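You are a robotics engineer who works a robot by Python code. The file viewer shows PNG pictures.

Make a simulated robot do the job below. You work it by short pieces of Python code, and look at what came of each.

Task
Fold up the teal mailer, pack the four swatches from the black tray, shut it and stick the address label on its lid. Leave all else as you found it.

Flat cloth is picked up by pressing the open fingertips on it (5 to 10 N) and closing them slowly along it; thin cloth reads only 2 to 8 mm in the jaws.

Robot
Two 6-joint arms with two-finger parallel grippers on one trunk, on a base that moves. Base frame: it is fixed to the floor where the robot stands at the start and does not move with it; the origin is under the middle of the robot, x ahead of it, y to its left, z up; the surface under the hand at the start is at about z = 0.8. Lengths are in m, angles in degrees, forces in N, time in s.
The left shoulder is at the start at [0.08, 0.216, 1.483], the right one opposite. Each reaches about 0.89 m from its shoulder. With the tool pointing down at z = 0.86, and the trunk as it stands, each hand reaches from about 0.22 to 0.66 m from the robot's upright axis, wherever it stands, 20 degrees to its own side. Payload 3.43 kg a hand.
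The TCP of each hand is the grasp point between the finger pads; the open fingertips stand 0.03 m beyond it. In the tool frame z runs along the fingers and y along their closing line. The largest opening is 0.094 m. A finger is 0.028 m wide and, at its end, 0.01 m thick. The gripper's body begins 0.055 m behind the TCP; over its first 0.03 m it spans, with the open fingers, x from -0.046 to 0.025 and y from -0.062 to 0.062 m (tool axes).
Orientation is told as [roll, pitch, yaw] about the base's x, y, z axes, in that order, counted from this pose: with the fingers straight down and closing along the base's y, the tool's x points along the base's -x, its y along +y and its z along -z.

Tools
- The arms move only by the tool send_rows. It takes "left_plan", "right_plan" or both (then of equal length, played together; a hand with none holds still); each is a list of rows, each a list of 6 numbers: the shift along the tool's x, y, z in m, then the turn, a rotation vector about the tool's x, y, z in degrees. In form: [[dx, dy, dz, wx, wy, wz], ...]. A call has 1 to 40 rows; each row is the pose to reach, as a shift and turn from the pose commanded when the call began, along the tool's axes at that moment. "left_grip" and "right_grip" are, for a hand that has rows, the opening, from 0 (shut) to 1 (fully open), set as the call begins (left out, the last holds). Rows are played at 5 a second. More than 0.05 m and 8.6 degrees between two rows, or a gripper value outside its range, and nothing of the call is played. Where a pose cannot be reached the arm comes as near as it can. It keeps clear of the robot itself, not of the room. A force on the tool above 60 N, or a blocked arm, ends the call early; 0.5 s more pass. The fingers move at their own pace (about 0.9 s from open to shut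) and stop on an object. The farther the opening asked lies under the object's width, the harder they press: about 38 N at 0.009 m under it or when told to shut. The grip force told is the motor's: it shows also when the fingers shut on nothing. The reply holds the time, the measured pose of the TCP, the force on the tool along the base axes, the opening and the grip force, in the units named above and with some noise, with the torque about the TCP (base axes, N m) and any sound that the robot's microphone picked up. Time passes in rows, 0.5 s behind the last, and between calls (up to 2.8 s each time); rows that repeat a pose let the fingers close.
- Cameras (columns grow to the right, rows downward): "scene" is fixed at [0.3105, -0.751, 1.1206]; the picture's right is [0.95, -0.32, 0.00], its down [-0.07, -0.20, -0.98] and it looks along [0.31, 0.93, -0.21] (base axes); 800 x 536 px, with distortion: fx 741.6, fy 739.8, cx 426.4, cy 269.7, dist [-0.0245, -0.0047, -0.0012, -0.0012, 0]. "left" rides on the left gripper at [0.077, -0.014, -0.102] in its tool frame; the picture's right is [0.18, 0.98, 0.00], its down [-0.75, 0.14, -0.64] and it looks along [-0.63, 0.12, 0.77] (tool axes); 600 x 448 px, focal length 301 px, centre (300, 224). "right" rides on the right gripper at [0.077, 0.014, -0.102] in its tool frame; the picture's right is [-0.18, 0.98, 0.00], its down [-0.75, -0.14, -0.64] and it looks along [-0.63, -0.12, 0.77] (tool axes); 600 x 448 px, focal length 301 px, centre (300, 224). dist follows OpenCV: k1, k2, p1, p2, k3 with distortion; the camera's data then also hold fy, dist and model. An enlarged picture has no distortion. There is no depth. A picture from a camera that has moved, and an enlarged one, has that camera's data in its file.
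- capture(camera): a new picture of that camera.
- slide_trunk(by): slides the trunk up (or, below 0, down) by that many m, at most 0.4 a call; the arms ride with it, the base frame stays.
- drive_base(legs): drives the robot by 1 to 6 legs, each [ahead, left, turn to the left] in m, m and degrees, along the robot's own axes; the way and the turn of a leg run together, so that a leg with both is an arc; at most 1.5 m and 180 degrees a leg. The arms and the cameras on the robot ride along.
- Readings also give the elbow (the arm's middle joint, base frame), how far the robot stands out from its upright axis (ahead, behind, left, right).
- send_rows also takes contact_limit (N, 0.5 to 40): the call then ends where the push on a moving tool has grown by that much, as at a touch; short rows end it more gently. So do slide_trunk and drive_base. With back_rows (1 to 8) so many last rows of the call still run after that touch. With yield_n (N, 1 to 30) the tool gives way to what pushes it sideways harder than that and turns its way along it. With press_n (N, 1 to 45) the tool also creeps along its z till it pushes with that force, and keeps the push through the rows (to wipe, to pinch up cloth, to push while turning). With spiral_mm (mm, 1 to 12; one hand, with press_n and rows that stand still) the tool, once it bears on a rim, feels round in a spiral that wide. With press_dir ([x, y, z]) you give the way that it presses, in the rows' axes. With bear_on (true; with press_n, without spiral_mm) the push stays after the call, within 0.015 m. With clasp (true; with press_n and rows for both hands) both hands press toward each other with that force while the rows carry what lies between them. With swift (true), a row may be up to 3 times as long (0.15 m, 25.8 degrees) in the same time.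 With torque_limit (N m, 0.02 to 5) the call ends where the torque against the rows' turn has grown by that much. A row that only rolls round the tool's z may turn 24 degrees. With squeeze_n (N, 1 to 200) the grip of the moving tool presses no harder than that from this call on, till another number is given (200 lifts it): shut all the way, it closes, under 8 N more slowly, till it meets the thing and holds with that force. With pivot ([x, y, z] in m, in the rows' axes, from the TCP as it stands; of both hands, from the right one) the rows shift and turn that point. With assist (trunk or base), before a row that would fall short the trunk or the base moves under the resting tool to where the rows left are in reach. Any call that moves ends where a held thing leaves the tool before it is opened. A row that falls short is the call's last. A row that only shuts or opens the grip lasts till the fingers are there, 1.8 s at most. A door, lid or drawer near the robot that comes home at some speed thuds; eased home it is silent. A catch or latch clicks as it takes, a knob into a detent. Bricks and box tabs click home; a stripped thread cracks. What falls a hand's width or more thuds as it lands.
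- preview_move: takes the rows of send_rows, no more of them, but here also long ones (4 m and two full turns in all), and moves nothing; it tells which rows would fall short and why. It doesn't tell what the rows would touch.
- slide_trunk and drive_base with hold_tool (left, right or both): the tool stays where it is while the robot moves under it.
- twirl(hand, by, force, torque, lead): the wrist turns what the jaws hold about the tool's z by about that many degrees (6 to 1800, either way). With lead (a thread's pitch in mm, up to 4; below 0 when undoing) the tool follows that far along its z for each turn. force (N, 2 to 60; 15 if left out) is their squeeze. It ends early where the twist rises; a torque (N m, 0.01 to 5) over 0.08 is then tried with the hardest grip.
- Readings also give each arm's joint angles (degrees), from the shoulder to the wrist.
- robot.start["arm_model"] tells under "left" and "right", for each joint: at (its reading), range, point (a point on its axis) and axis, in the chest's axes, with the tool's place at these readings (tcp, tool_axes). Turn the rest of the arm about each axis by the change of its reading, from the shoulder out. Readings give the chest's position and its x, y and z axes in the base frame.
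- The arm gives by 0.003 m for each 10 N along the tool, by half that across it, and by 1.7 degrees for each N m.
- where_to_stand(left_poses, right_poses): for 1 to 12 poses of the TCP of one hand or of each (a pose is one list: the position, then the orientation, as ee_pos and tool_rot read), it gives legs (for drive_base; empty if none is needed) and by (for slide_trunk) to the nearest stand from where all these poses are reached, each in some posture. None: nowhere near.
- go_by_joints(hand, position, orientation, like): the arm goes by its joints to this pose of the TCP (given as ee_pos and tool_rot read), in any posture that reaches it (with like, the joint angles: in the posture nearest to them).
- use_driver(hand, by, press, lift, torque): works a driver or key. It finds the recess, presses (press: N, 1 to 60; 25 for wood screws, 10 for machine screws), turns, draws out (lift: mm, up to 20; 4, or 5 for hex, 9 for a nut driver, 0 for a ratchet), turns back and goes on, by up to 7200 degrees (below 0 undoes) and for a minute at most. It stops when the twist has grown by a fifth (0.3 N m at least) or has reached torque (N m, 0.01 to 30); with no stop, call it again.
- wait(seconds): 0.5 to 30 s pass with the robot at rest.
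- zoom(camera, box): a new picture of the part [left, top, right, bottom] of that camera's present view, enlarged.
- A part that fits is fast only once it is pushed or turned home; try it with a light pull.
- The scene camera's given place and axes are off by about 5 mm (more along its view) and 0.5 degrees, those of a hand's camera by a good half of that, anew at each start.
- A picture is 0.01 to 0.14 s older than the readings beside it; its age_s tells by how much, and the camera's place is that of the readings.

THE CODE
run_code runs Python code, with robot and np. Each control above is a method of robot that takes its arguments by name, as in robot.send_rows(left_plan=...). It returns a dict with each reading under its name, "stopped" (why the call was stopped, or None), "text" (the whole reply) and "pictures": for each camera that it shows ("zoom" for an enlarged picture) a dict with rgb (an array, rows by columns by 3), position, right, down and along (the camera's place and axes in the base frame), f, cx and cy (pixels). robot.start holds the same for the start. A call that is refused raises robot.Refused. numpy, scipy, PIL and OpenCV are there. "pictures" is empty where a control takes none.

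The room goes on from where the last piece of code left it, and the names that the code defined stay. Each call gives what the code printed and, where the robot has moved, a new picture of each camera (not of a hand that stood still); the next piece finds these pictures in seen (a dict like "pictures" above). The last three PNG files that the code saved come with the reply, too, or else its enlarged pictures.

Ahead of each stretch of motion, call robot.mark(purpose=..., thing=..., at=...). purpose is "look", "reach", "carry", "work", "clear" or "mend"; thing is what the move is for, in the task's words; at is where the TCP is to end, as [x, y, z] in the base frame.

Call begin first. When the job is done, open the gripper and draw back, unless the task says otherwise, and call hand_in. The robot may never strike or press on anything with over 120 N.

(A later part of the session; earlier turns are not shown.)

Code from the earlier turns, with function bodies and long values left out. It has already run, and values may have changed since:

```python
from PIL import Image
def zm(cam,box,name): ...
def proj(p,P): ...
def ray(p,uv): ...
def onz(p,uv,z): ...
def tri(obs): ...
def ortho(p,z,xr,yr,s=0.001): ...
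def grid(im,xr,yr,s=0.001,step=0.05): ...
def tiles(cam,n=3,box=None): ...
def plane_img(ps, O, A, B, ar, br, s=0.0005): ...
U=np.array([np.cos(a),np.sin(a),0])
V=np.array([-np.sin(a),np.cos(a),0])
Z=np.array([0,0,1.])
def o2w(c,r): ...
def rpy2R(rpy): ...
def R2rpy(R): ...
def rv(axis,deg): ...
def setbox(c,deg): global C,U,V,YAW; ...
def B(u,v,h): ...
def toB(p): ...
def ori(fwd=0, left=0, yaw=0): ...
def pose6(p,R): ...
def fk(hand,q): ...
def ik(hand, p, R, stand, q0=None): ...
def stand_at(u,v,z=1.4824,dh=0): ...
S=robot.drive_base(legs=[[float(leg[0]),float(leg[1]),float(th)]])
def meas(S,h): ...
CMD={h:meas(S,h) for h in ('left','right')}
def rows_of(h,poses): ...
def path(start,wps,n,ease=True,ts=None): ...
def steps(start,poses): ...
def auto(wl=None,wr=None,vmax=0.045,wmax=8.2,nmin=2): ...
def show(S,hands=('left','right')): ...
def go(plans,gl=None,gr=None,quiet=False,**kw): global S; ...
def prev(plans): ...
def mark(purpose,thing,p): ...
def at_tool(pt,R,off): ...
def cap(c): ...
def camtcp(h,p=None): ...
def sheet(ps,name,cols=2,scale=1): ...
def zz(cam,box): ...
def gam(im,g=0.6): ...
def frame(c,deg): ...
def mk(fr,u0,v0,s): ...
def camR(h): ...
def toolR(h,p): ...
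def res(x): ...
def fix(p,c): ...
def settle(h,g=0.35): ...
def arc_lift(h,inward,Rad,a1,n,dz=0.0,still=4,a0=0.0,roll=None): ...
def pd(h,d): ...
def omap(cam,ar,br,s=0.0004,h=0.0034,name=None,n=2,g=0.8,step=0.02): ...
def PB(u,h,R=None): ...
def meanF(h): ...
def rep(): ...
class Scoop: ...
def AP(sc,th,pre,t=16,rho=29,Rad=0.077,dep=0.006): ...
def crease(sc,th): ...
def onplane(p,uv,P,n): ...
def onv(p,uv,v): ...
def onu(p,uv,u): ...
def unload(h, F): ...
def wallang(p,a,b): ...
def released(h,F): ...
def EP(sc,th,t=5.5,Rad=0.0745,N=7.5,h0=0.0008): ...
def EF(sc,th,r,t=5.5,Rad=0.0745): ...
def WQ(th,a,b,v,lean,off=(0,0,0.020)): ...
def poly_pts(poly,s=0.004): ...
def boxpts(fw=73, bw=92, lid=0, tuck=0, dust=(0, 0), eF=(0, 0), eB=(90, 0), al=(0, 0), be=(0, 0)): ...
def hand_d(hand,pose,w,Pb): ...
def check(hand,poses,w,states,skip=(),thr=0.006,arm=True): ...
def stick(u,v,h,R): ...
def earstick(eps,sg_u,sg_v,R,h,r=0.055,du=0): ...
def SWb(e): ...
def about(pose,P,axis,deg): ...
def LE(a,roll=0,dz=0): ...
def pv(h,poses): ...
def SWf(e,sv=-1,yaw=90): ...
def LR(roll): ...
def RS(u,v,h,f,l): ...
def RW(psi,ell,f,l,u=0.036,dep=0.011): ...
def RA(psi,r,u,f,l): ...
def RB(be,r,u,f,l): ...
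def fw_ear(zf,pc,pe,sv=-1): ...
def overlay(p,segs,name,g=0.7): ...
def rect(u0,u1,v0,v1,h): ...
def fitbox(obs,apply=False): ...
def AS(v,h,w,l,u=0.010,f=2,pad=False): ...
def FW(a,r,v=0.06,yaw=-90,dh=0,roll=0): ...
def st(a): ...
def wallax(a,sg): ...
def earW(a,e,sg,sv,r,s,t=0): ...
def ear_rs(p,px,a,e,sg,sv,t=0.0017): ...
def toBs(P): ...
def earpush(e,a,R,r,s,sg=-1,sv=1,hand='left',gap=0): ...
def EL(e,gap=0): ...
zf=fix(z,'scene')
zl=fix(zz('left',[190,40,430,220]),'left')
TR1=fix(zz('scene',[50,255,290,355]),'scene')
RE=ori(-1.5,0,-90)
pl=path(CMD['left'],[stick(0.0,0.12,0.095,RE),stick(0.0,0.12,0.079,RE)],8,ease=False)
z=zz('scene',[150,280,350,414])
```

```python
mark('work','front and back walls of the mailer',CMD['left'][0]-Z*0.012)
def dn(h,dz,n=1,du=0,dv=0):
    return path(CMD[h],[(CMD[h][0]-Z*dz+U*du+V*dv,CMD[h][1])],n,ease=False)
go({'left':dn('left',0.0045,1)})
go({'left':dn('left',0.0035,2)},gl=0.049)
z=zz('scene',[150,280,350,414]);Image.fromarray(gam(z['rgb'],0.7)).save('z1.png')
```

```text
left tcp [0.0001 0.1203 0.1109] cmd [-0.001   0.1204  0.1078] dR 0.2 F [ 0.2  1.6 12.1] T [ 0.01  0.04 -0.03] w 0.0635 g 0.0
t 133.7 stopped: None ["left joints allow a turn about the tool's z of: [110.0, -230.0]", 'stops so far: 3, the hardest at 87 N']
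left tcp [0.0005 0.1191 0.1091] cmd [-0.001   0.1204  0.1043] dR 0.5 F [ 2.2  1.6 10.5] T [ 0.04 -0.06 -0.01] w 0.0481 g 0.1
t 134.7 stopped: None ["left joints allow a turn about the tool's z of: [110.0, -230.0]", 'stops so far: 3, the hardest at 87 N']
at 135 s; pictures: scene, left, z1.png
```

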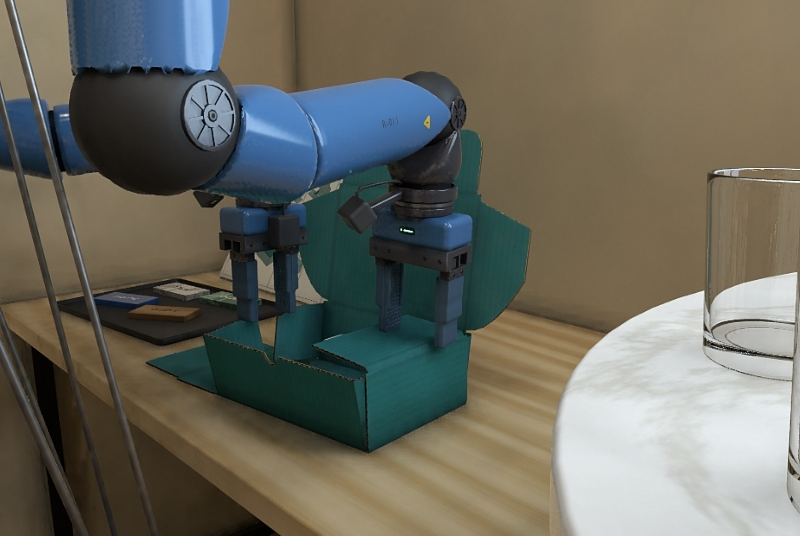

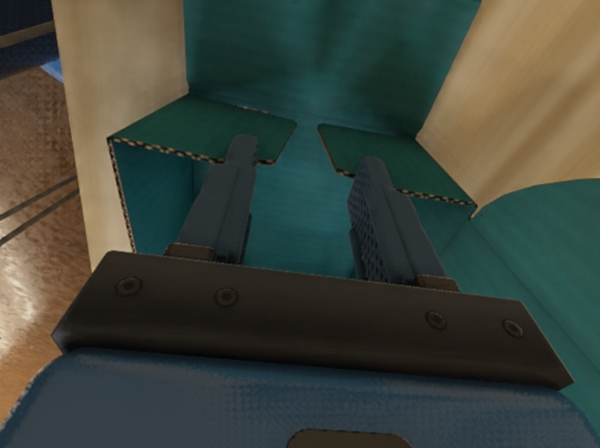

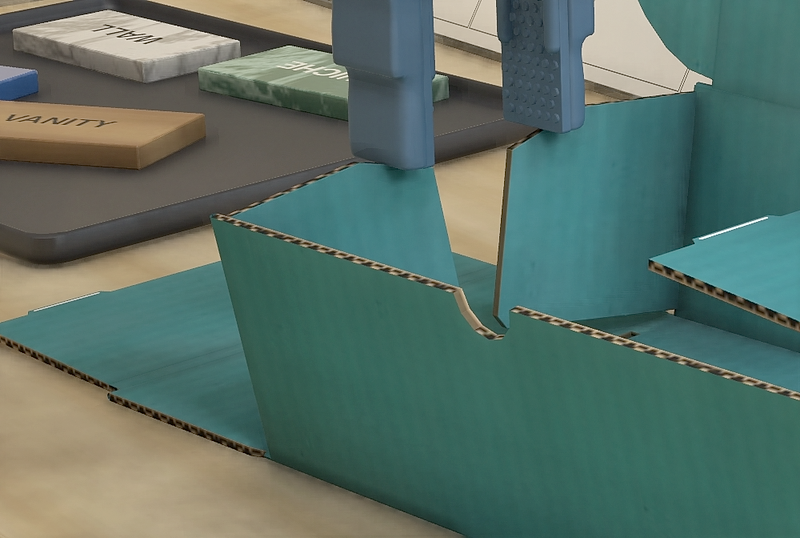

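```python
go({'left':dn('left',0.0048,2,du=0.001)},gl=0.030);show(S,['right'])
z=zz('scene',[150,230,530,470]);Image.fromarray(gam(z['rgb'],0.7)).save('z1.png')
```

```text
left tcp [-0.0002  0.1206  0.1038] cmd [-0.      0.1204  0.0995] dR 0.4 F [-0.   0.5  7.8] T [ 0.02 -0.06 -0.01] w 0.0296 g 0.0
t 135.5 stopped: None ["left joints allow a turn about the tool's z of: [110.0, -230.0]", 'stops so far: 3, the hardest at 87 N']
right tcp [ 0.0225 -0.0974  0.1191] cmd [ 0.0231 -0.0981  0.117 ] dR 0.3 F [ 0.3 -0.2  0.9] T [0.   0.04 0.02] w 0.0602 g 0.0
t 135.5 stopped: None ["left joints allow a turn about the tool's z of: [110.0, -230.0]", 'stops so far: 3, the hardest at 87 N']
at 136 s; pictures: scene, left, z1.png
```

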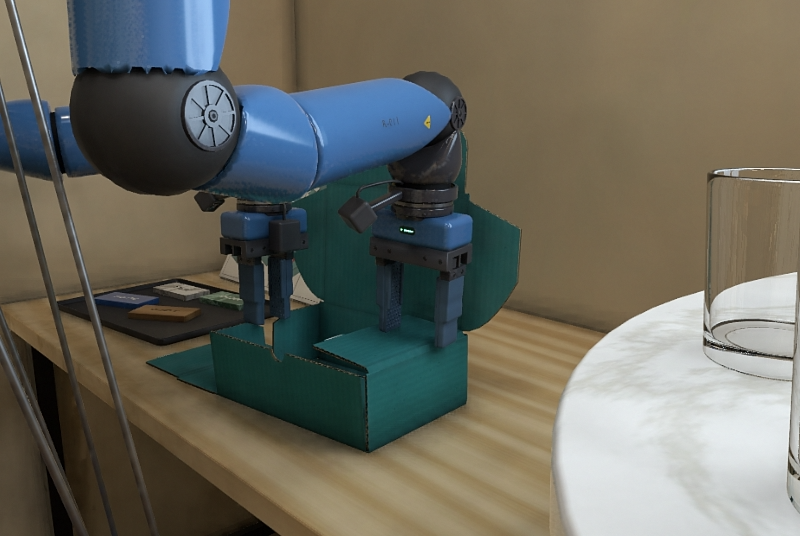

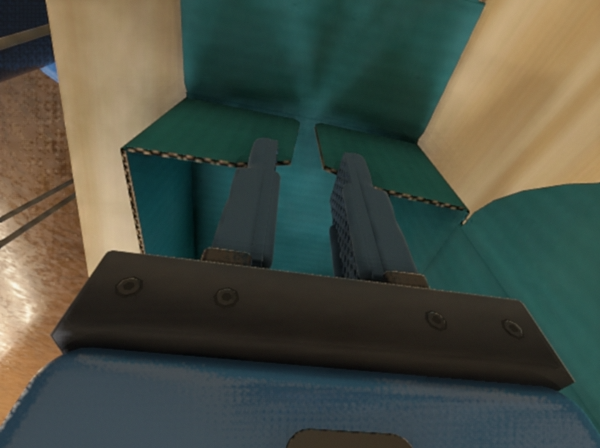

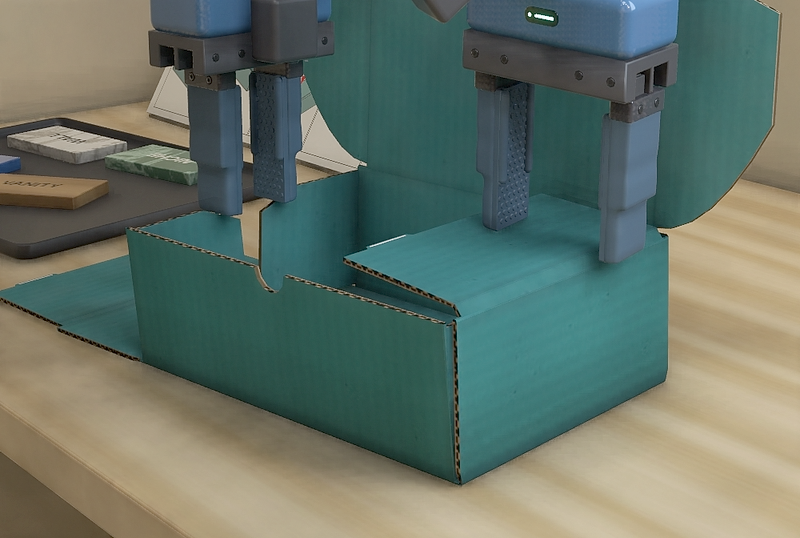

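```python
zf=fix(z,'scene')
c=onv(zf,(446,324),-0.1175);print('front',c,np.degrees(np.arctan2(c[2]-0.0025,-0.079-c[0])))
c=onv(zf,(359,168),0.1168);print('back',c,np.degrees(np.arctan2(c[2]-0.0025,c[0]-0.079)))
print('outer top',onu(zf,(455,321),-0.08),'inner edge',onu(zf,(344,261),-0.075))
pr=path(CMD['right'],[AS(-0.0705,0.080,0.06,2,0.022,pad=True),AS(-0.071,0.062,0.06,0,0.021,pad=True),AS(-0.074,0.044,0.06,0,0.020,f=1,pad=True)],8)
print(pv('right',pr))
check('right',pr,0.06,dict(fw=87,bw=87,eF=(90,95),eB=(90,90),al=(0,90),be=(0,82)),skip=('innerR',),thr=0.006)
mark('work','right side wall of the mailer',pr[-1][0])
go({'right':pr},contact_limit=14);show(S,['left'])
z=zz('scene',[290,230,530,460]);Image.fromarray(gam(z['rgb'],0.7)).save('z1.png')
```

```text
front [-0.0833 -0.1175  0.079 ] 86.81142791088368
back [0.0859 0.1168 0.0782] 84.78855649626487
outer top [-0.08   -0.1199  0.0801] inner edge [-0.075  -0.0434  0.0912]
ok
right tcp [ 0.0193 -0.1042  0.0748] cmd [ 0.0195 -0.104   0.074 ] dR 0.2 F [ 0.1 -0.1  1.7] T [ 0.06 -0.   -0.01] w 0.0604 g 0.1
t 138.1 stopped: None ["right joints allow a turn about the tool's z of: [160.0, -180.0]", 'stops so far: 3, the hardest at 87 N']
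left tcp [-0.0002  0.1208  0.1038] cmd [-0.      0.1204  0.0995] dR 0.4 F [0.5 0.4 6.8] T [-0.   -0.04 -0.02] w 0.0296 g 0.0
t 138.1 stopped: None ["right joints allow a turn about the tool's z of: [160.0, -180.0]", 'stops so far: 3, the hardest at 87 N']
at 138 s; pictures: scene, right, z1.png
```

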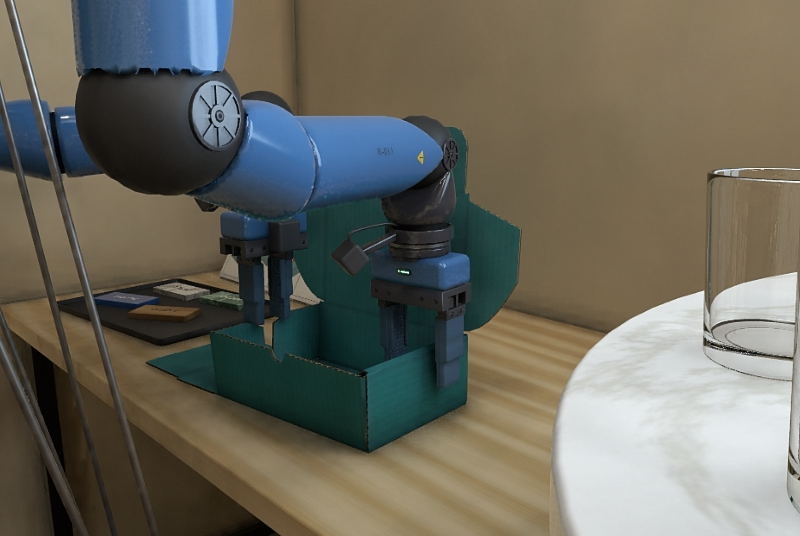

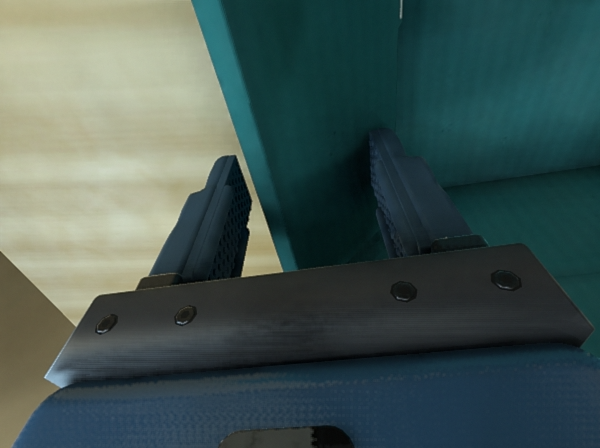

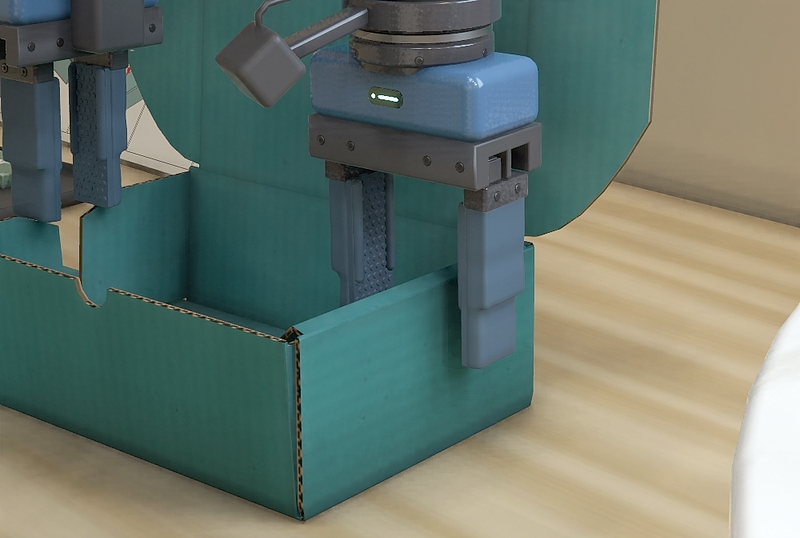

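```python
Rr=ori(1,0,0)
pr=path(CMD['right'],[(B(0.0195,-0.1165,0.061),Rr)],3,ease=False);pr+=[pr[-1]]*4
mark('work','right side wall of the mailer',pr[-1][0])
go({'right':pr},gr=0,squeeze_n=20);show(S,['left']);print(S['text'])
z=zz('scene',[290,230,530,460]);Image.fromarray(gam(z['rgb'],0.7)).save('z1.png')
```

```text
right tcp [ 0.0201 -0.1165  0.0621] cmd [ 0.0195 -0.1165  0.061 ] dR 0.2 F [-1.4  1.   1. ] T [ 0.2   0.01 -0.05] w 0.0184 g 4.8
t 140.1 stopped: None ['left_mean force: [-0.38, 0.0, 7.56]', 'right_mean force: [-1.05, 1.74, -0.14]', "right joints allow a turn about the tool's z of: [160.0, -180.0]", 'stops so far: 3, the hardest at 87 N']
left tcp [0.     0.1209 0.1038] cmd [-0.      0.1204  0.0995] dR 0.4 F [-0.2  1.1  6.7] T [ 0.01 -0.02  0.02] w 0.0297 g 0.1
t 140.1 stopped: None ['left_mean force: [-0.38, 0.0, 7.56]', 'right_mean force: [-1.05, 1.74, -0.14]', "right joints allow a turn about the tool's z of: [160.0, -180.0]", 'stops so far: 3, the hardest at 87 N']
time_s: 140.1
left_ee_pos: [0.4026, 0.1281, 0.9038]
left_tool_rot: [-1.1, 0.3, -57.1]
left_force: [-0.8, 0.8, 6.7]
left_mean force: [-0.38, 0.0, 7.56]
left_wrist_torque: [0.02, -0.01, 0.02]
left_gripper_width: 0.0297
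left_grasp_force: 0.1
left_joint angles: [-30.0, -4.3, 0.0, 99.1, 0.2, -95.9, -60.8]
left_elbow: [0.0894, 0.1059, 1.1201]
right_ee_pos: [0.5479, -0.0607, 0.8621]
right_tool_rot: [-0.2, -1.1, 32.8]
right_force: [-1.7, 0.1, 1.0]
right_mean force: [-1.05, 1.74, -0.14]
right_wrist_torque: [0.16, 0.12, -0.05]
right_gripper_width: 0.0184
right_grasp_force: 4.8
right_joint angles: [-6.3, -9.1, 0.0, 96.4, -0.4, -86.3, 7.2]
right_elbow: [0.3027, -0.264, 1.1192]
right joints allow a turn about the tool's z of: [160.0, -180.0]
trunk travel left (down, up): [-0.814, 0.026]
robot x, y, heading: [0.1339, -0.1186, 33.5]
stands out: [0.421, 0.399, 0.383, 0.37]
chest position: [0.132, -0.1165, 1.4821]
chest axes: [[0.8318, 0.5551, 0.0004], [-0.5551, 0.8318, -0.0002], [-0.0004, -0.0001, 1.0]]
stops so far: 3, the hardest at 87 N
at 140 s; pictures: scene, right, z1.png
```

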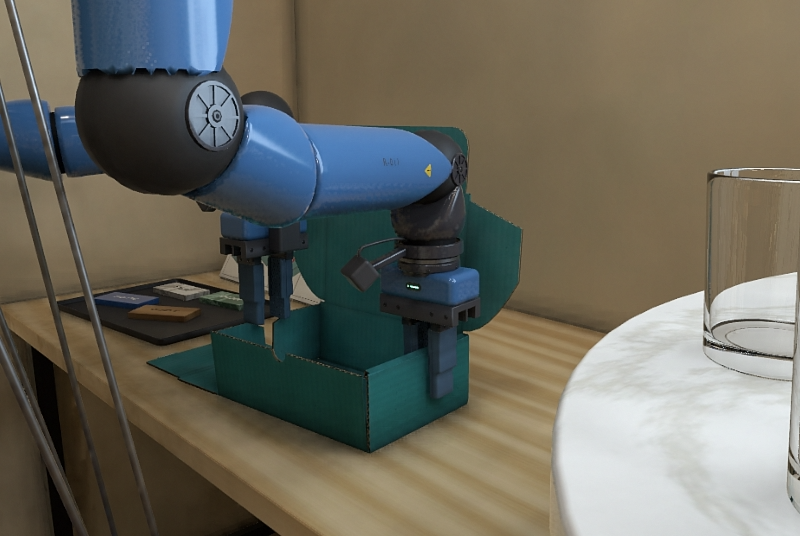

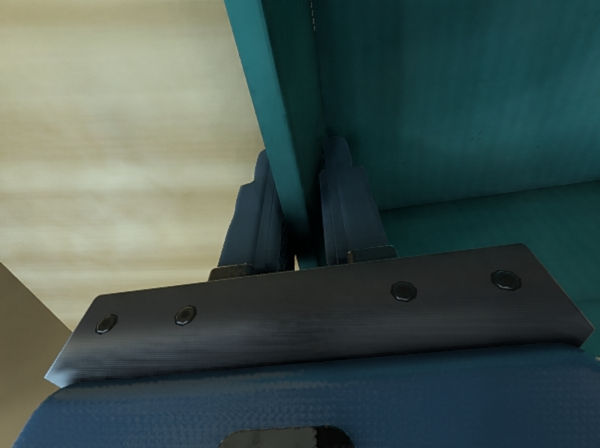

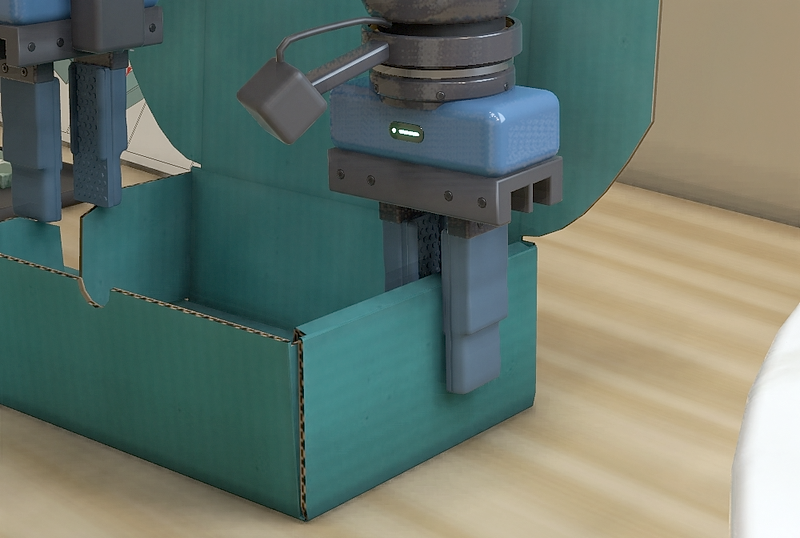

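```python
S=robot.wait(seconds=0.6);show(S)
ims=[zz('right',[230,0,400,127]) for i in range(3)];av=np.mean([i['rgb'].astype(float) for i in ims],0);Image.fromarray(gam(av.astype(np.uint8),0.5)).save('z2.png')
zs=fix(zz('scene',[345,355,405,410]),'scene');Image.fromarray(gam(zs['rgb'],0.6)).save('z3.png')
```

```text
left tcp [-0.0001  0.1204  0.1037] cmd [-0.      0.1204  0.0995] dR 0.6 F [0.  1.2 7.3] T [-0.03 -0.04  0.  ] w 0.0297 g 0.0
right tcp [ 0.0199 -0.118   0.062 ] cmd [ 0.0195 -0.1165  0.061 ] dR 0.2 F [ 1.1 -2.7  0.8] T [ 0.3   0.02 -0.06] w 0.0148 g 18.7
t 141.0 stopped: None ['left_mean force: [-0.43, 0.15, 7.69]', 'right_mean force: [1.28, -1.24, 0.94]', 'stops so far: 3, the hardest at 87 N']
at 141 s; pictures: scene, right, z2.png, z3.png
```

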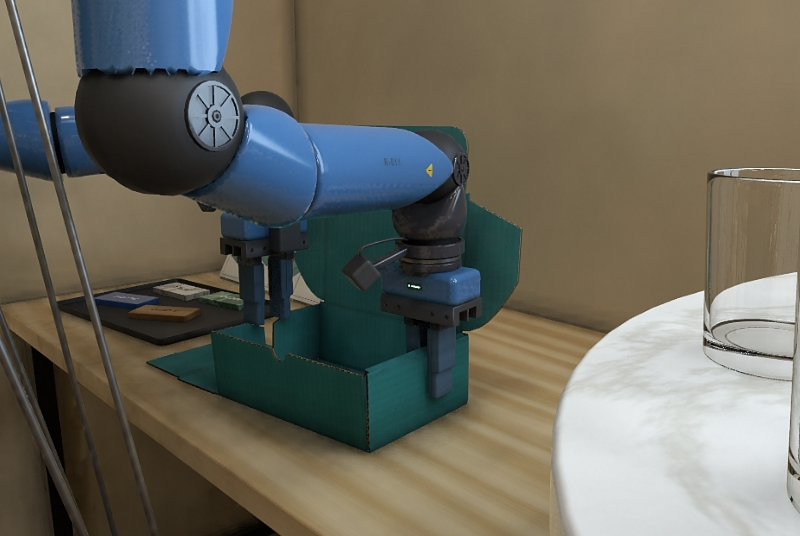

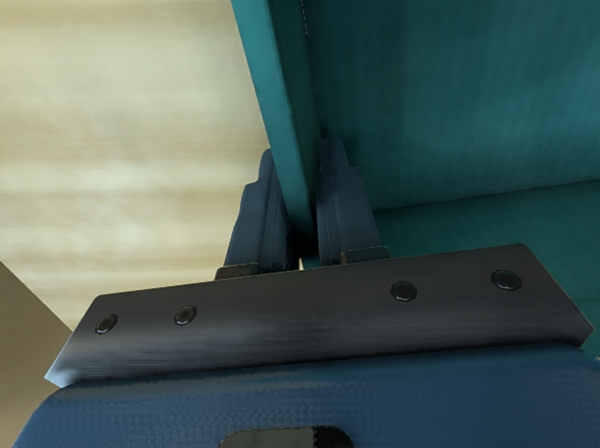

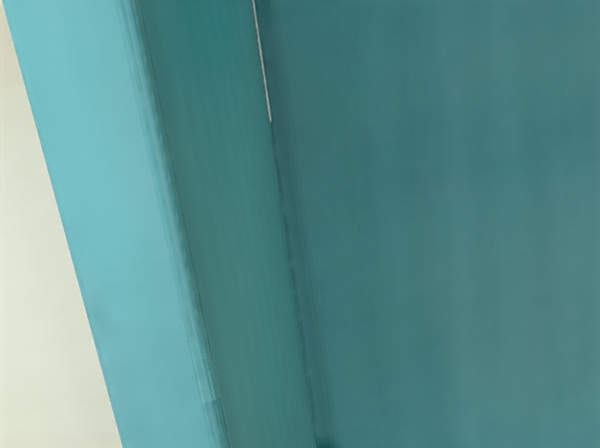

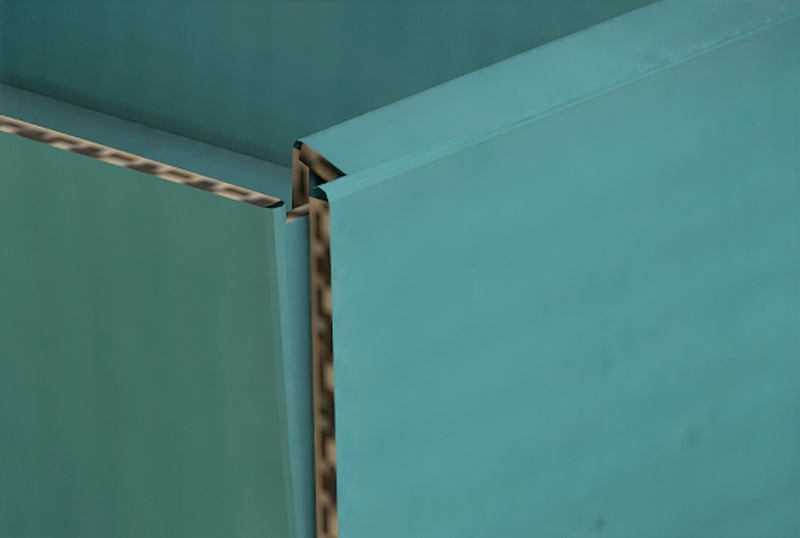

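```python
zt=fix(ims[0],'right')
for h in (0.0034,0.005): print('tab stripe',toB(onz(zt,(271,122),0.8+h)),toB(onz(zt,(252,0),0.8+h)),'edge',toB(onz(zt,(318,440),0.8+h+0.003)))
print('top outer edge',toB(onz(zt,(5,0),0.8815)),toB(onz(zt,(120,445),0.8815)),'top inner',toB(onz(zt,(140,0),0.884)),toB(onz(zt,(225,440),0.884)))
print('outer top',onu(zs,(319,198),-0.08),'crease2',onu(zs,(299,146),-0.0755),'ear top',onu(zs,(296,214),-0.08),'front wall corner',onv(zs,(281,204),-0.117))
zb=fix(zz('scene',[345,405,405,460]),'scene');Image.fromarray(gam(zb['rgb'],0.6)).save('z1.png')
ims2=[zz('right',[280,0,340,45]) for i in range(4)];av=np.mean([i['rgb'].astype(float) for i in ims2],0);Image.fromarray(st(av)).save('z2.png')
ims3=[zz('left',[130,170,430,290]) for i in range(3)];av=np.mean([i['rgb'].astype(float) for i in ims3],0);Image.fromarray(st(av)).save('z3.png')
```

```text
tab stripe [-0.031  -0.1082  0.0034] [-0.0436 -0.1083  0.0034] edge [ 0.0099 -0.1084  0.0064]
tab stripe [-0.0312 -0.1082  0.005 ] [-0.0437 -0.1083  0.005 ] edge [ 0.0092 -0.1084  0.008 ]
top outer edge [-0.0523 -0.1218  0.0815] [-0.0245 -0.1224  0.0815] top inner [-0.0509 -0.1137  0.084 ] [-0.0244 -0.1142  0.084 ]
outer top [-0.08   -0.1208  0.0804] crease2 [-0.0755 -0.114   0.0828] ear top [-0.08   -0.1178  0.0781] front wall corner [-0.0813 -0.117   0.0793]
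at 141 s; pictures: z1.png, z2.png, z3.png
```

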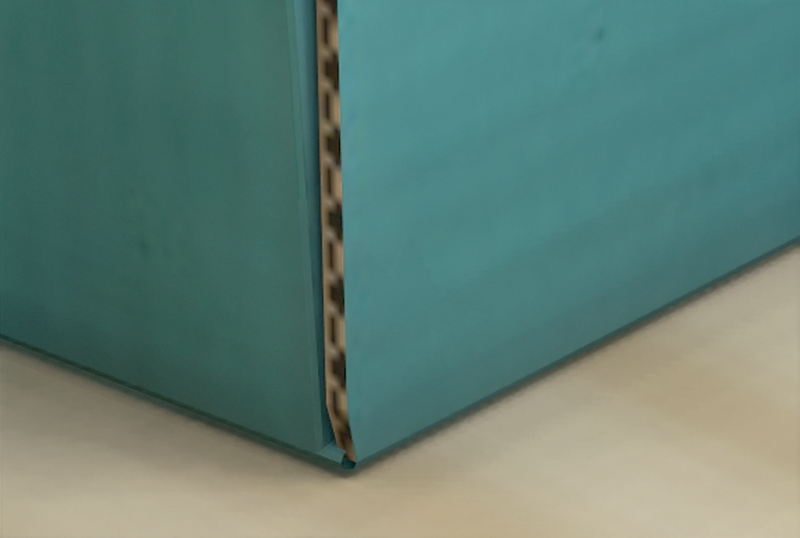

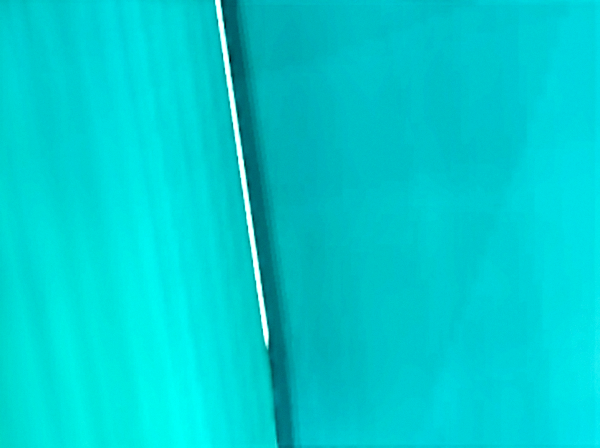

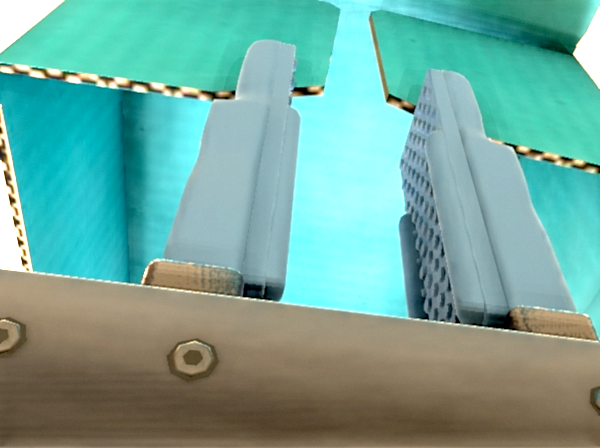

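```python
pr=dn('right',0.012,6);pr+=[pr[-1]]*2
mark('work','right side wall of the mailer',pr[-1][0])
go({'right':pr},squeeze_n=13,contact_limit=34);show(S,['left'])
zs=fix(zz('scene',[345,355,405,410]),'scene');Image.fromarray(gam(zs['rgb'],0.6)).save('z3.png')
```

```text
right tcp [ 0.019  -0.1171  0.0564] cmd [ 0.0195 -0.1165  0.049 ] dR 0.3 F [-1.6 -5.2 18.9] T [ 0.16  0.03 -0.12] w 0.015 g 12.9
t 142.7 stopped: None ['left_mean force: [1.77, 1.12, 6.9]', 'right_mean force: [1.61, -5.06, 19.95]', "right joints allow a turn about the tool's z of: [160.0, -180.0]", 'stops so far: 3, the hardest at 87 N']
left tcp [-0.0003  0.1205  0.1038] cmd [-0.      0.1204  0.0995] dR 0.6 F [1.  0.2 6.4] T [-0.03 -0.08 -0.02] w 0.0297 g 0.1
t 142.7 stopped: None ['left_mean force: [1.77, 1.12, 6.9]', 'right_mean force: [1.61, -5.06, 19.95]', "right joints allow a turn about the tool's z of: [160.0, -180.0]", 'stops so far: 3, the hardest at 87 N']
at 143 s; pictures: scene, right, z3.png
```

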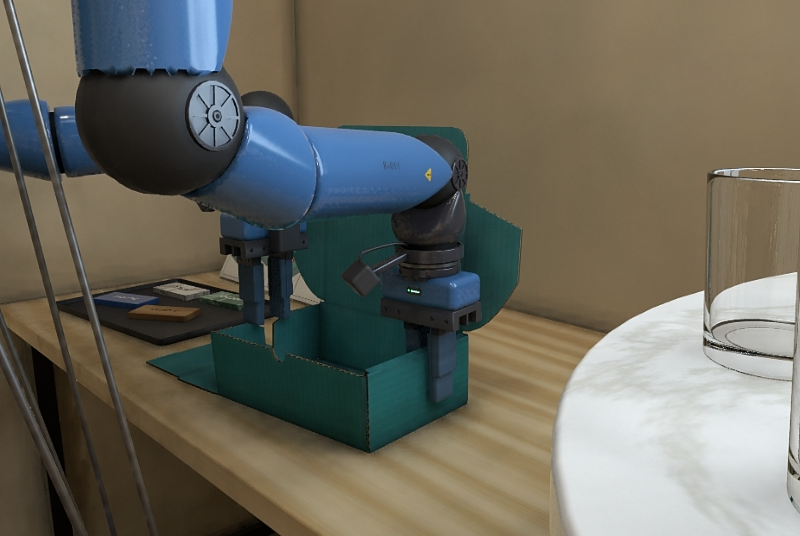

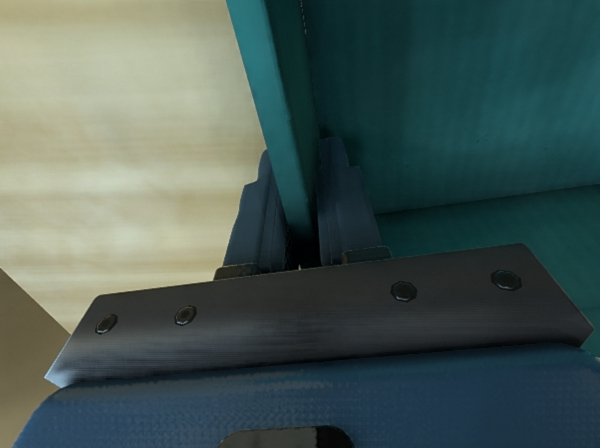

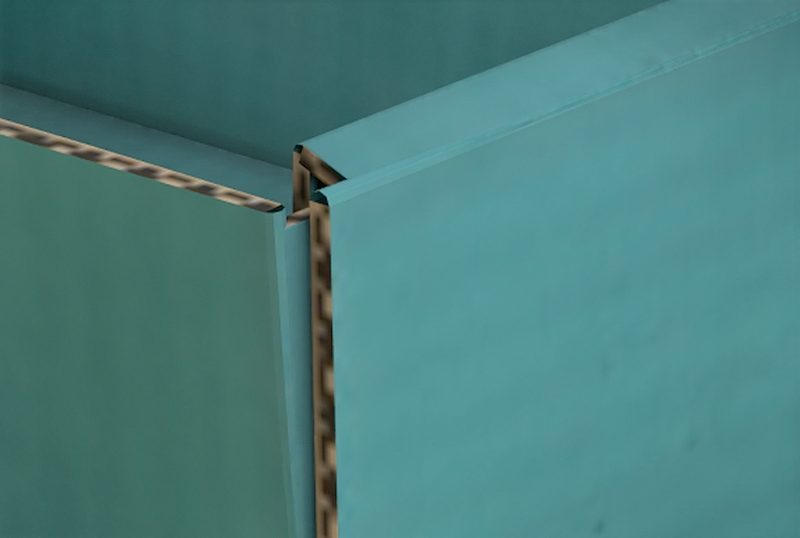

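```python
ims=[zz('right',[230,120,370,280]) for i in range(5)];av=np.mean([i['rgb'].astype(float) for i in ims],0);Image.fromarray((np.clip(av/110,0,1)**0.6*255).astype(np.uint8)).save('z1.png');zq=fix(ims[0],'right')
zs2=fix(zz('scene',[400,320,480,420]),'scene');Image.fromarray(gam(zs2['rgb'],0.6)).save('z2.png')
ims=[zz('right',[215,0,335,130]) for i in range(5)];av=np.mean([i['rgb'].astype(float) for i in ims],0);Image.fromarray((np.clip(av/130,0,1)**0.7*255).astype(np.uint8)).save('z3.png');zt=fix(ims[0],'right')
print(toB(zt['position']),toB(camtcp('right')),av.shape)
```

```text
[-0.0542 -0.1059  0.1554] [ 0.021  -0.1175  0.0577] (448, 600, 3)
at 143 s; pictures: z1.png, z2.png, z3.png
```

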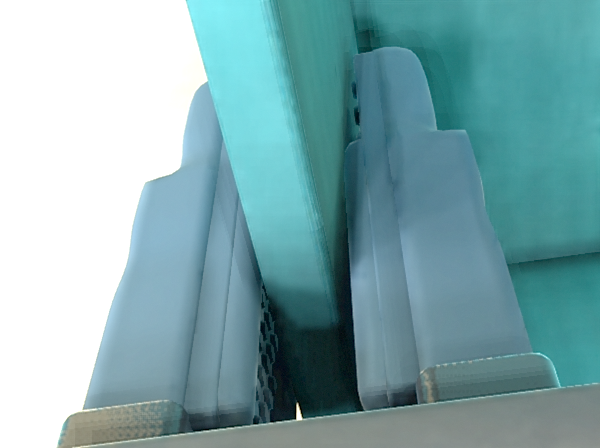

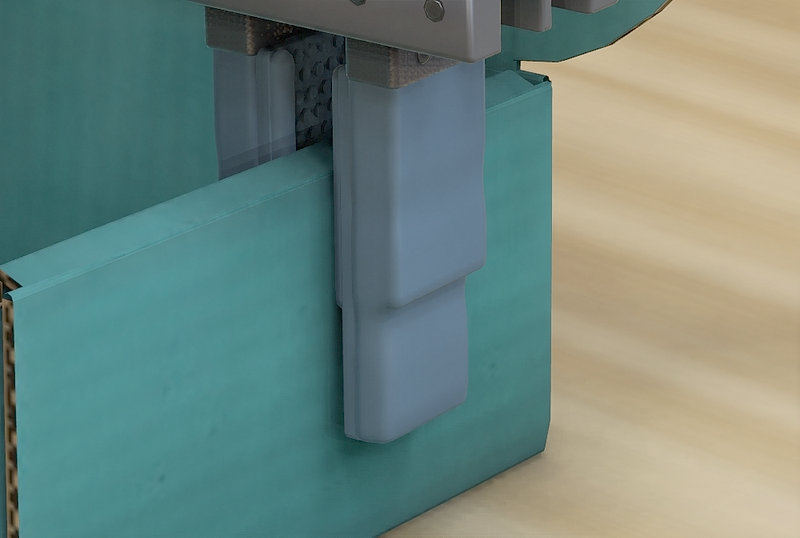

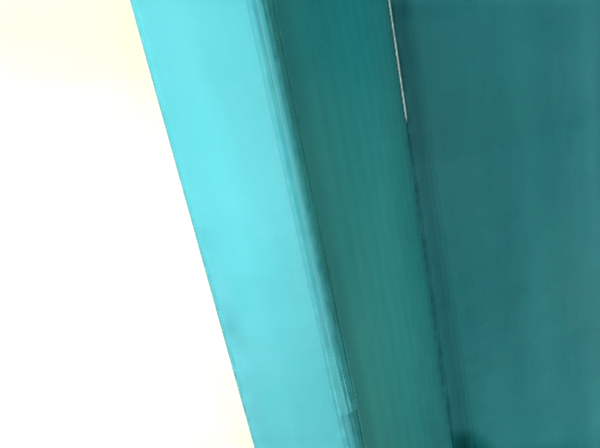

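```python
p=(B(0.0195,-0.1175,0.050),Rr)
pr=[p,p]+path(p,[(B(0.0195,-0.1175,0.0395),Rr)],2,ease=False)
mark('work','right side wall of the mailer',pr[-1][0])
go({'right':pr},gr=0.023,squeeze_n=200)
pr=[(B(0.0195,-0.1188,0.040),Rr)]*4
go({'right':pr},gr=0);show(S,['left'])
zs=fix(zz('scene',[345,355,405,410]),'scene');Image.fromarray(gam(zs['rgb'],0.6)).save('z3.png')
```

```text
right tcp [ 0.0191 -0.1176  0.0408] cmd [ 0.0195 -0.1175  0.0395] dR 0.3 F [-0.8  1.   0.3] T [ 0.06  0.04 -0.05] w 0.0229 g 0.7
t 144.4 stopped: None ["right joints allow a turn about the tool's z of: [160.0, -170.0]", 'stops so far: 3, the hardest at 87 N']
right tcp [ 0.0194 -0.1182  0.0413] cmd [ 0.0195 -0.1188  0.04  ] dR 0.3 F [0.9 0.3 0.6] T [ 0.04  0.2  -0.01] w 0.013 g 38.1
t 145.3 stopped: None ['left_mean force: [-0.52, 0.25, 7.39]', 'right_mean force: [-1.01, 0.4, 0.17]', "right joints allow a turn about the tool's z of: [160.0, -170.0]", 'stops so far: 3, the hardest at 87 N']
left tcp [-0.0001  0.121   0.1037] cmd [-0.      0.1204  0.0995] dR 0.4 F [-0.6  0.9  6.7] T [-0.04 -0.03  0.01] w 0.0297 g 0.1
t 145.3 stopped: None ['left_mean force: [-0.52, 0.25, 7.39]', 'right_mean force: [-1.01, 0.4, 0.17]', "right joints allow a turn about the tool's z of: [160.0, -170.0]", 'stops so far: 3, the hardest at 87 N']
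at 145 s; pictures: scene, right, z3.png
```

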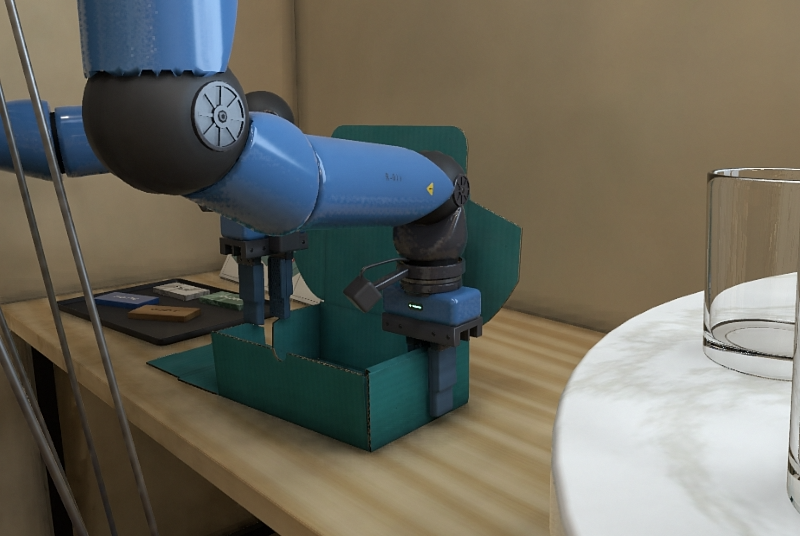

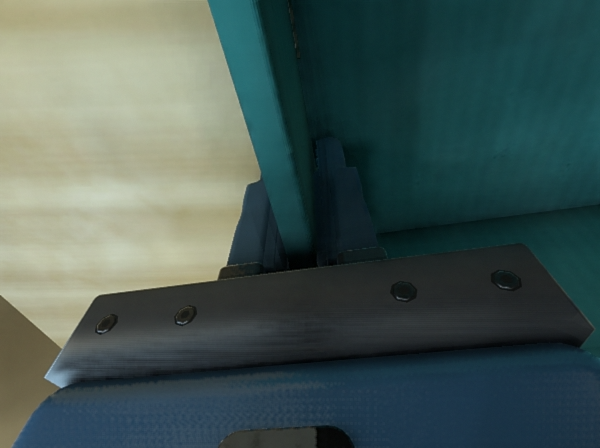

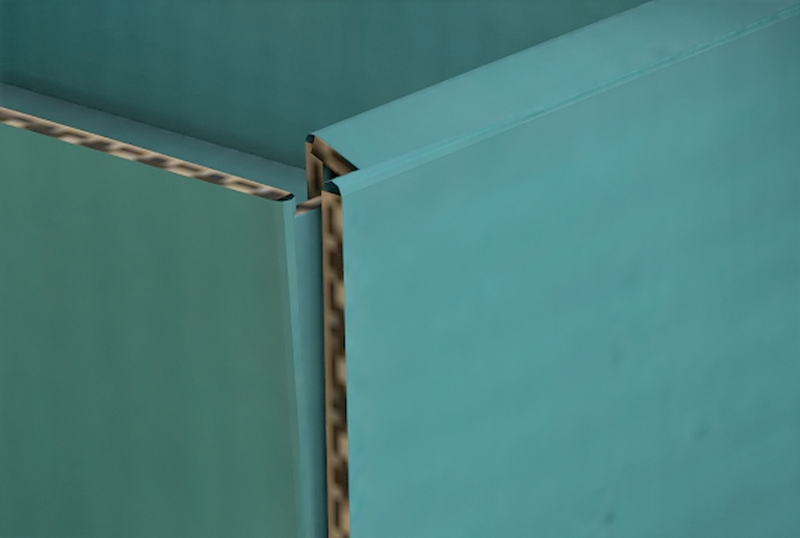

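```python
ims=[zz('right',[260,0,340,75]) for i in range(6)];av=np.mean([i['rgb'].astype(float) for i in ims],0);Image.fromarray((np.clip(av/110,0,1)**0.6*255).astype(np.uint8)).save('z1.png');zq=fix(ims[0],'right')
ims=[zz('right',[200,0,380,280]) for i in range(5)];av=np.mean([i['rgb'].astype(float) for i in ims],0);Image.fromarray((np.clip(av/130,0,1)**0.6*255).astype(np.uint8)).save('z2.png');zt=fix(ims[0],'right')
print(toB(zt['position']),toB(camtcp('right')))
print('outer top',onu(zs,(332,193),-0.08),'crease2',onu(zs,(311,140),-0.0755))
zb=fix(zz('scene',[345,405,405,460]),'scene');Image.fromarray(gam(zb['rgb'],0.6)).save('z3.png')
```

```text
[-0.0538 -0.1072  0.1405] [ 0.0207 -0.1189  0.0424]
outer top [-0.08   -0.1226  0.0813] crease2 [-0.0755 -0.1157  0.0838]
at 145 s; pictures: z1.png, z2.png, z3.png
```

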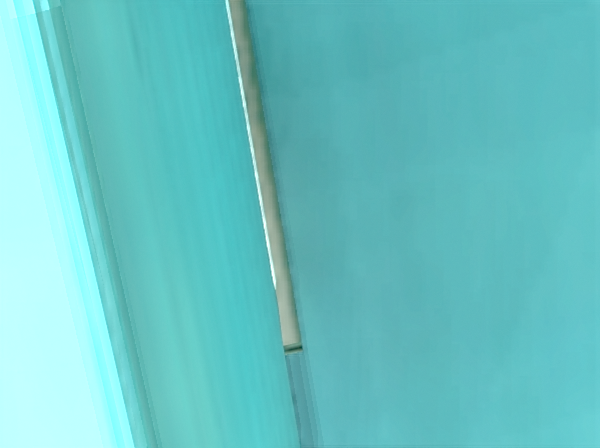

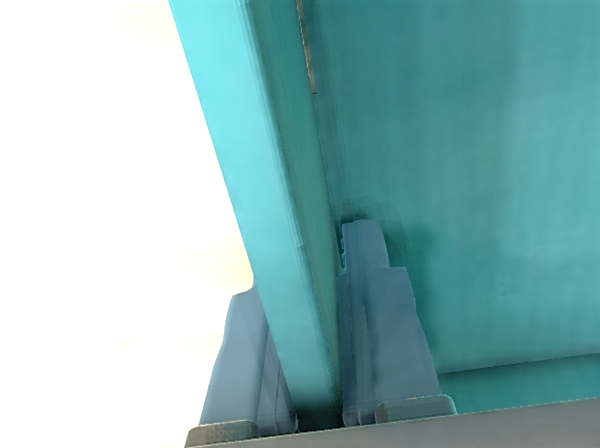

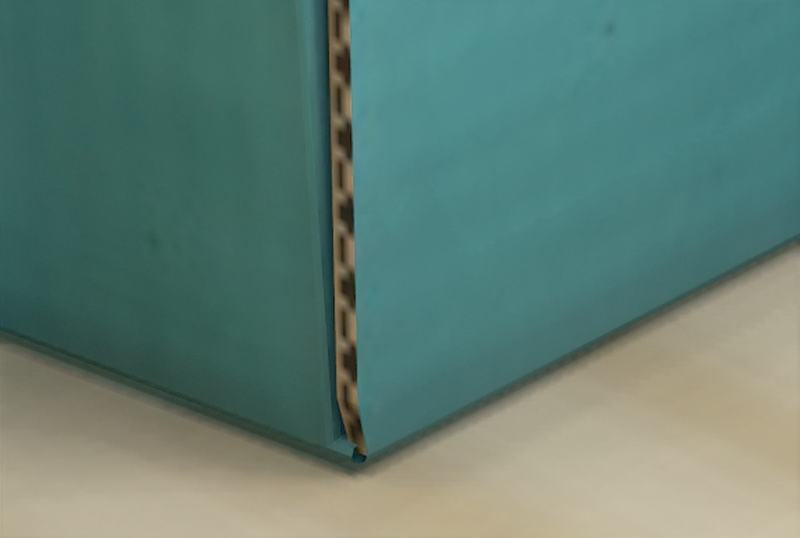

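```python
def PT_(f,u=0.012,v=-0.1185,top=0.0885):
    fr=np.radians(f);return (B(u,v,top-0.055*np.cos(fr)+0.025*np.sin(fr)),ori(f,0,0))
pe=PT_(22);print(toB(pe[0]))
pr=[CMD['right']]+path(CMD['right'],[(B(0.016,-0.1185,0.0435),ori(11,0,0)),pe],5)
print(pv('right',pr+[(pe[0]-Z*0.015,pe[1])]))
check('right',pr,0.017,dict(fw=87,bw=86,eF=(90,90),eB=(90,90),al=(0,90),be=(0,179)),skip=('innerR','outerR','frontearR','backearR'),thr=0.004)
```

```text
[ 0.012  -0.1185  0.0469]
ok
at 145 s; pictures: scene
```

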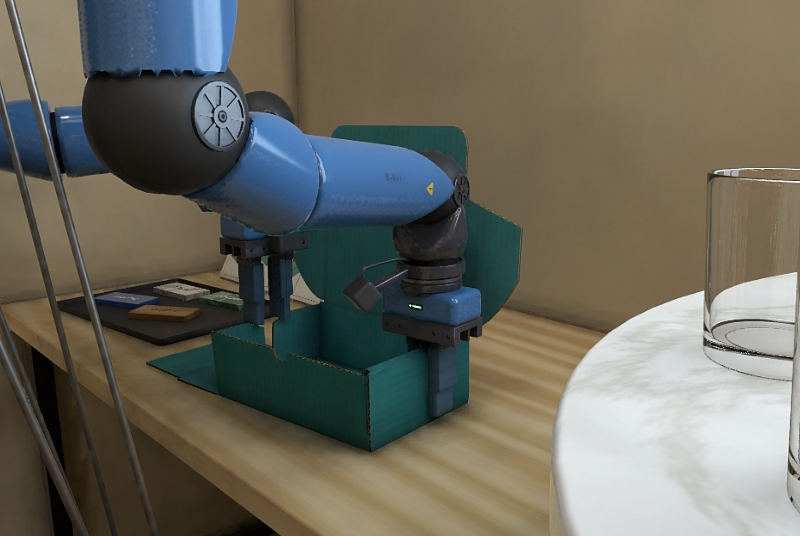

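```python
mark('work','right side wall of the mailer',pe[0])
go({'right':pr},gr=0.0175);show(S,['left'])
zs=fix(zz('scene',[345,290,485,430]),'scene');Image.fromarray(gam(zs['rgb'],0.6)).save('z3.png')
```

```text
right tcp [ 0.0132 -0.1212  0.0488] cmd [ 0.012  -0.1185  0.0469] dR 0.2 F [-0.2  2.4  0. ] T [-0.01  0.03  0.02] w 0.018 g 0.8
t 147.3 stopped: None ["right joints allow a turn about the tool's z of: [160.0, -180.0]", 'stops so far: 3, the hardest at 87 N']
left tcp [-0.0002  0.121   0.1036] cmd [-0.      0.1204  0.0995] dR 0.4 F [-0.6 -0.1  7.8] T [ 0.02 -0.04 -0.01] w 0.0299 g 0.1
t 147.3 stopped: None ["right joints allow a turn about the tool's z of: [160.0, -180.0]", 'stops so far: 3, the hardest at 87 N']
at 147 s; pictures: scene, right, z3.png
```

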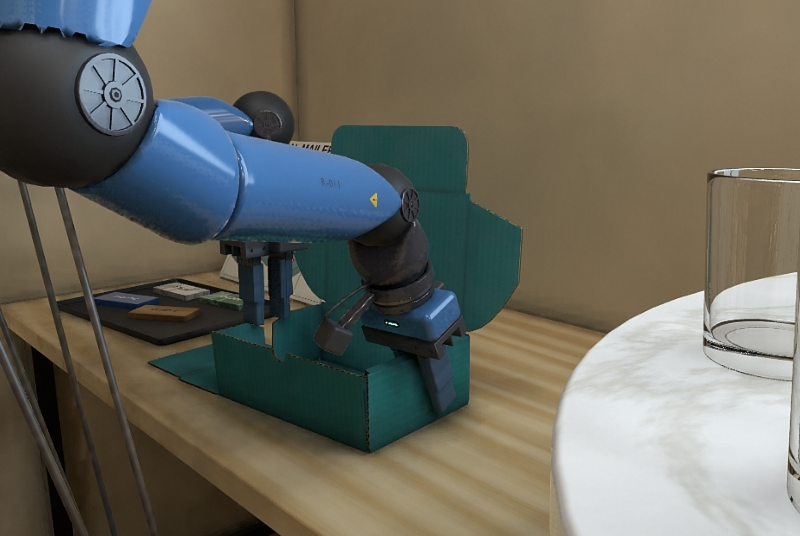

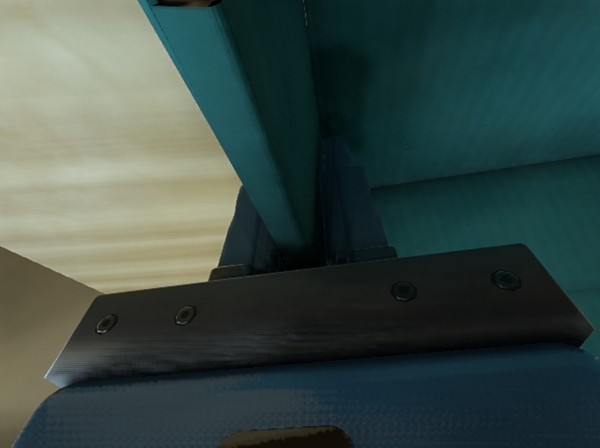

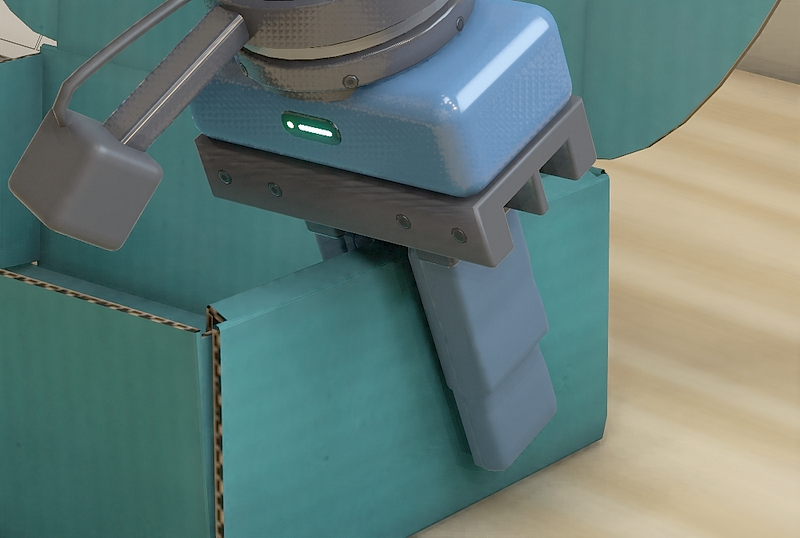

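```python
p=(CMD['right'][0]+V*0.0018,CMD['right'][1])
go({'right':[p]*6},gr=0,squeeze_n=12)
ims=[zz('right',[265,0,345,75]) for i in range(6)];av=np.mean([i['rgb'].astype(float) for i in ims],0);Image.fromarray((np.clip(av/90,0,1)**0.6*255).astype(np.uint8)).save('z1.png')
```

```text
right tcp [ 0.0126 -0.1194  0.0483] cmd [ 0.012  -0.1167  0.0469] dR 0.2 F [ 0.6 -4.2  0.2] T [-0.09  0.04 -0.11] w 0.0132 g 11.1
t 148.6 stopped: None ['left_mean force: [-0.33, 0.34, 7.33]', 'right_mean force: [2.32, -2.73, 0.06]', "right joints allow a turn about the tool's z of: [160.0, -180.0]", 'stops so far: 3, the hardest at 87 N']
at 149 s; pictures: scene, right, z1.png
```

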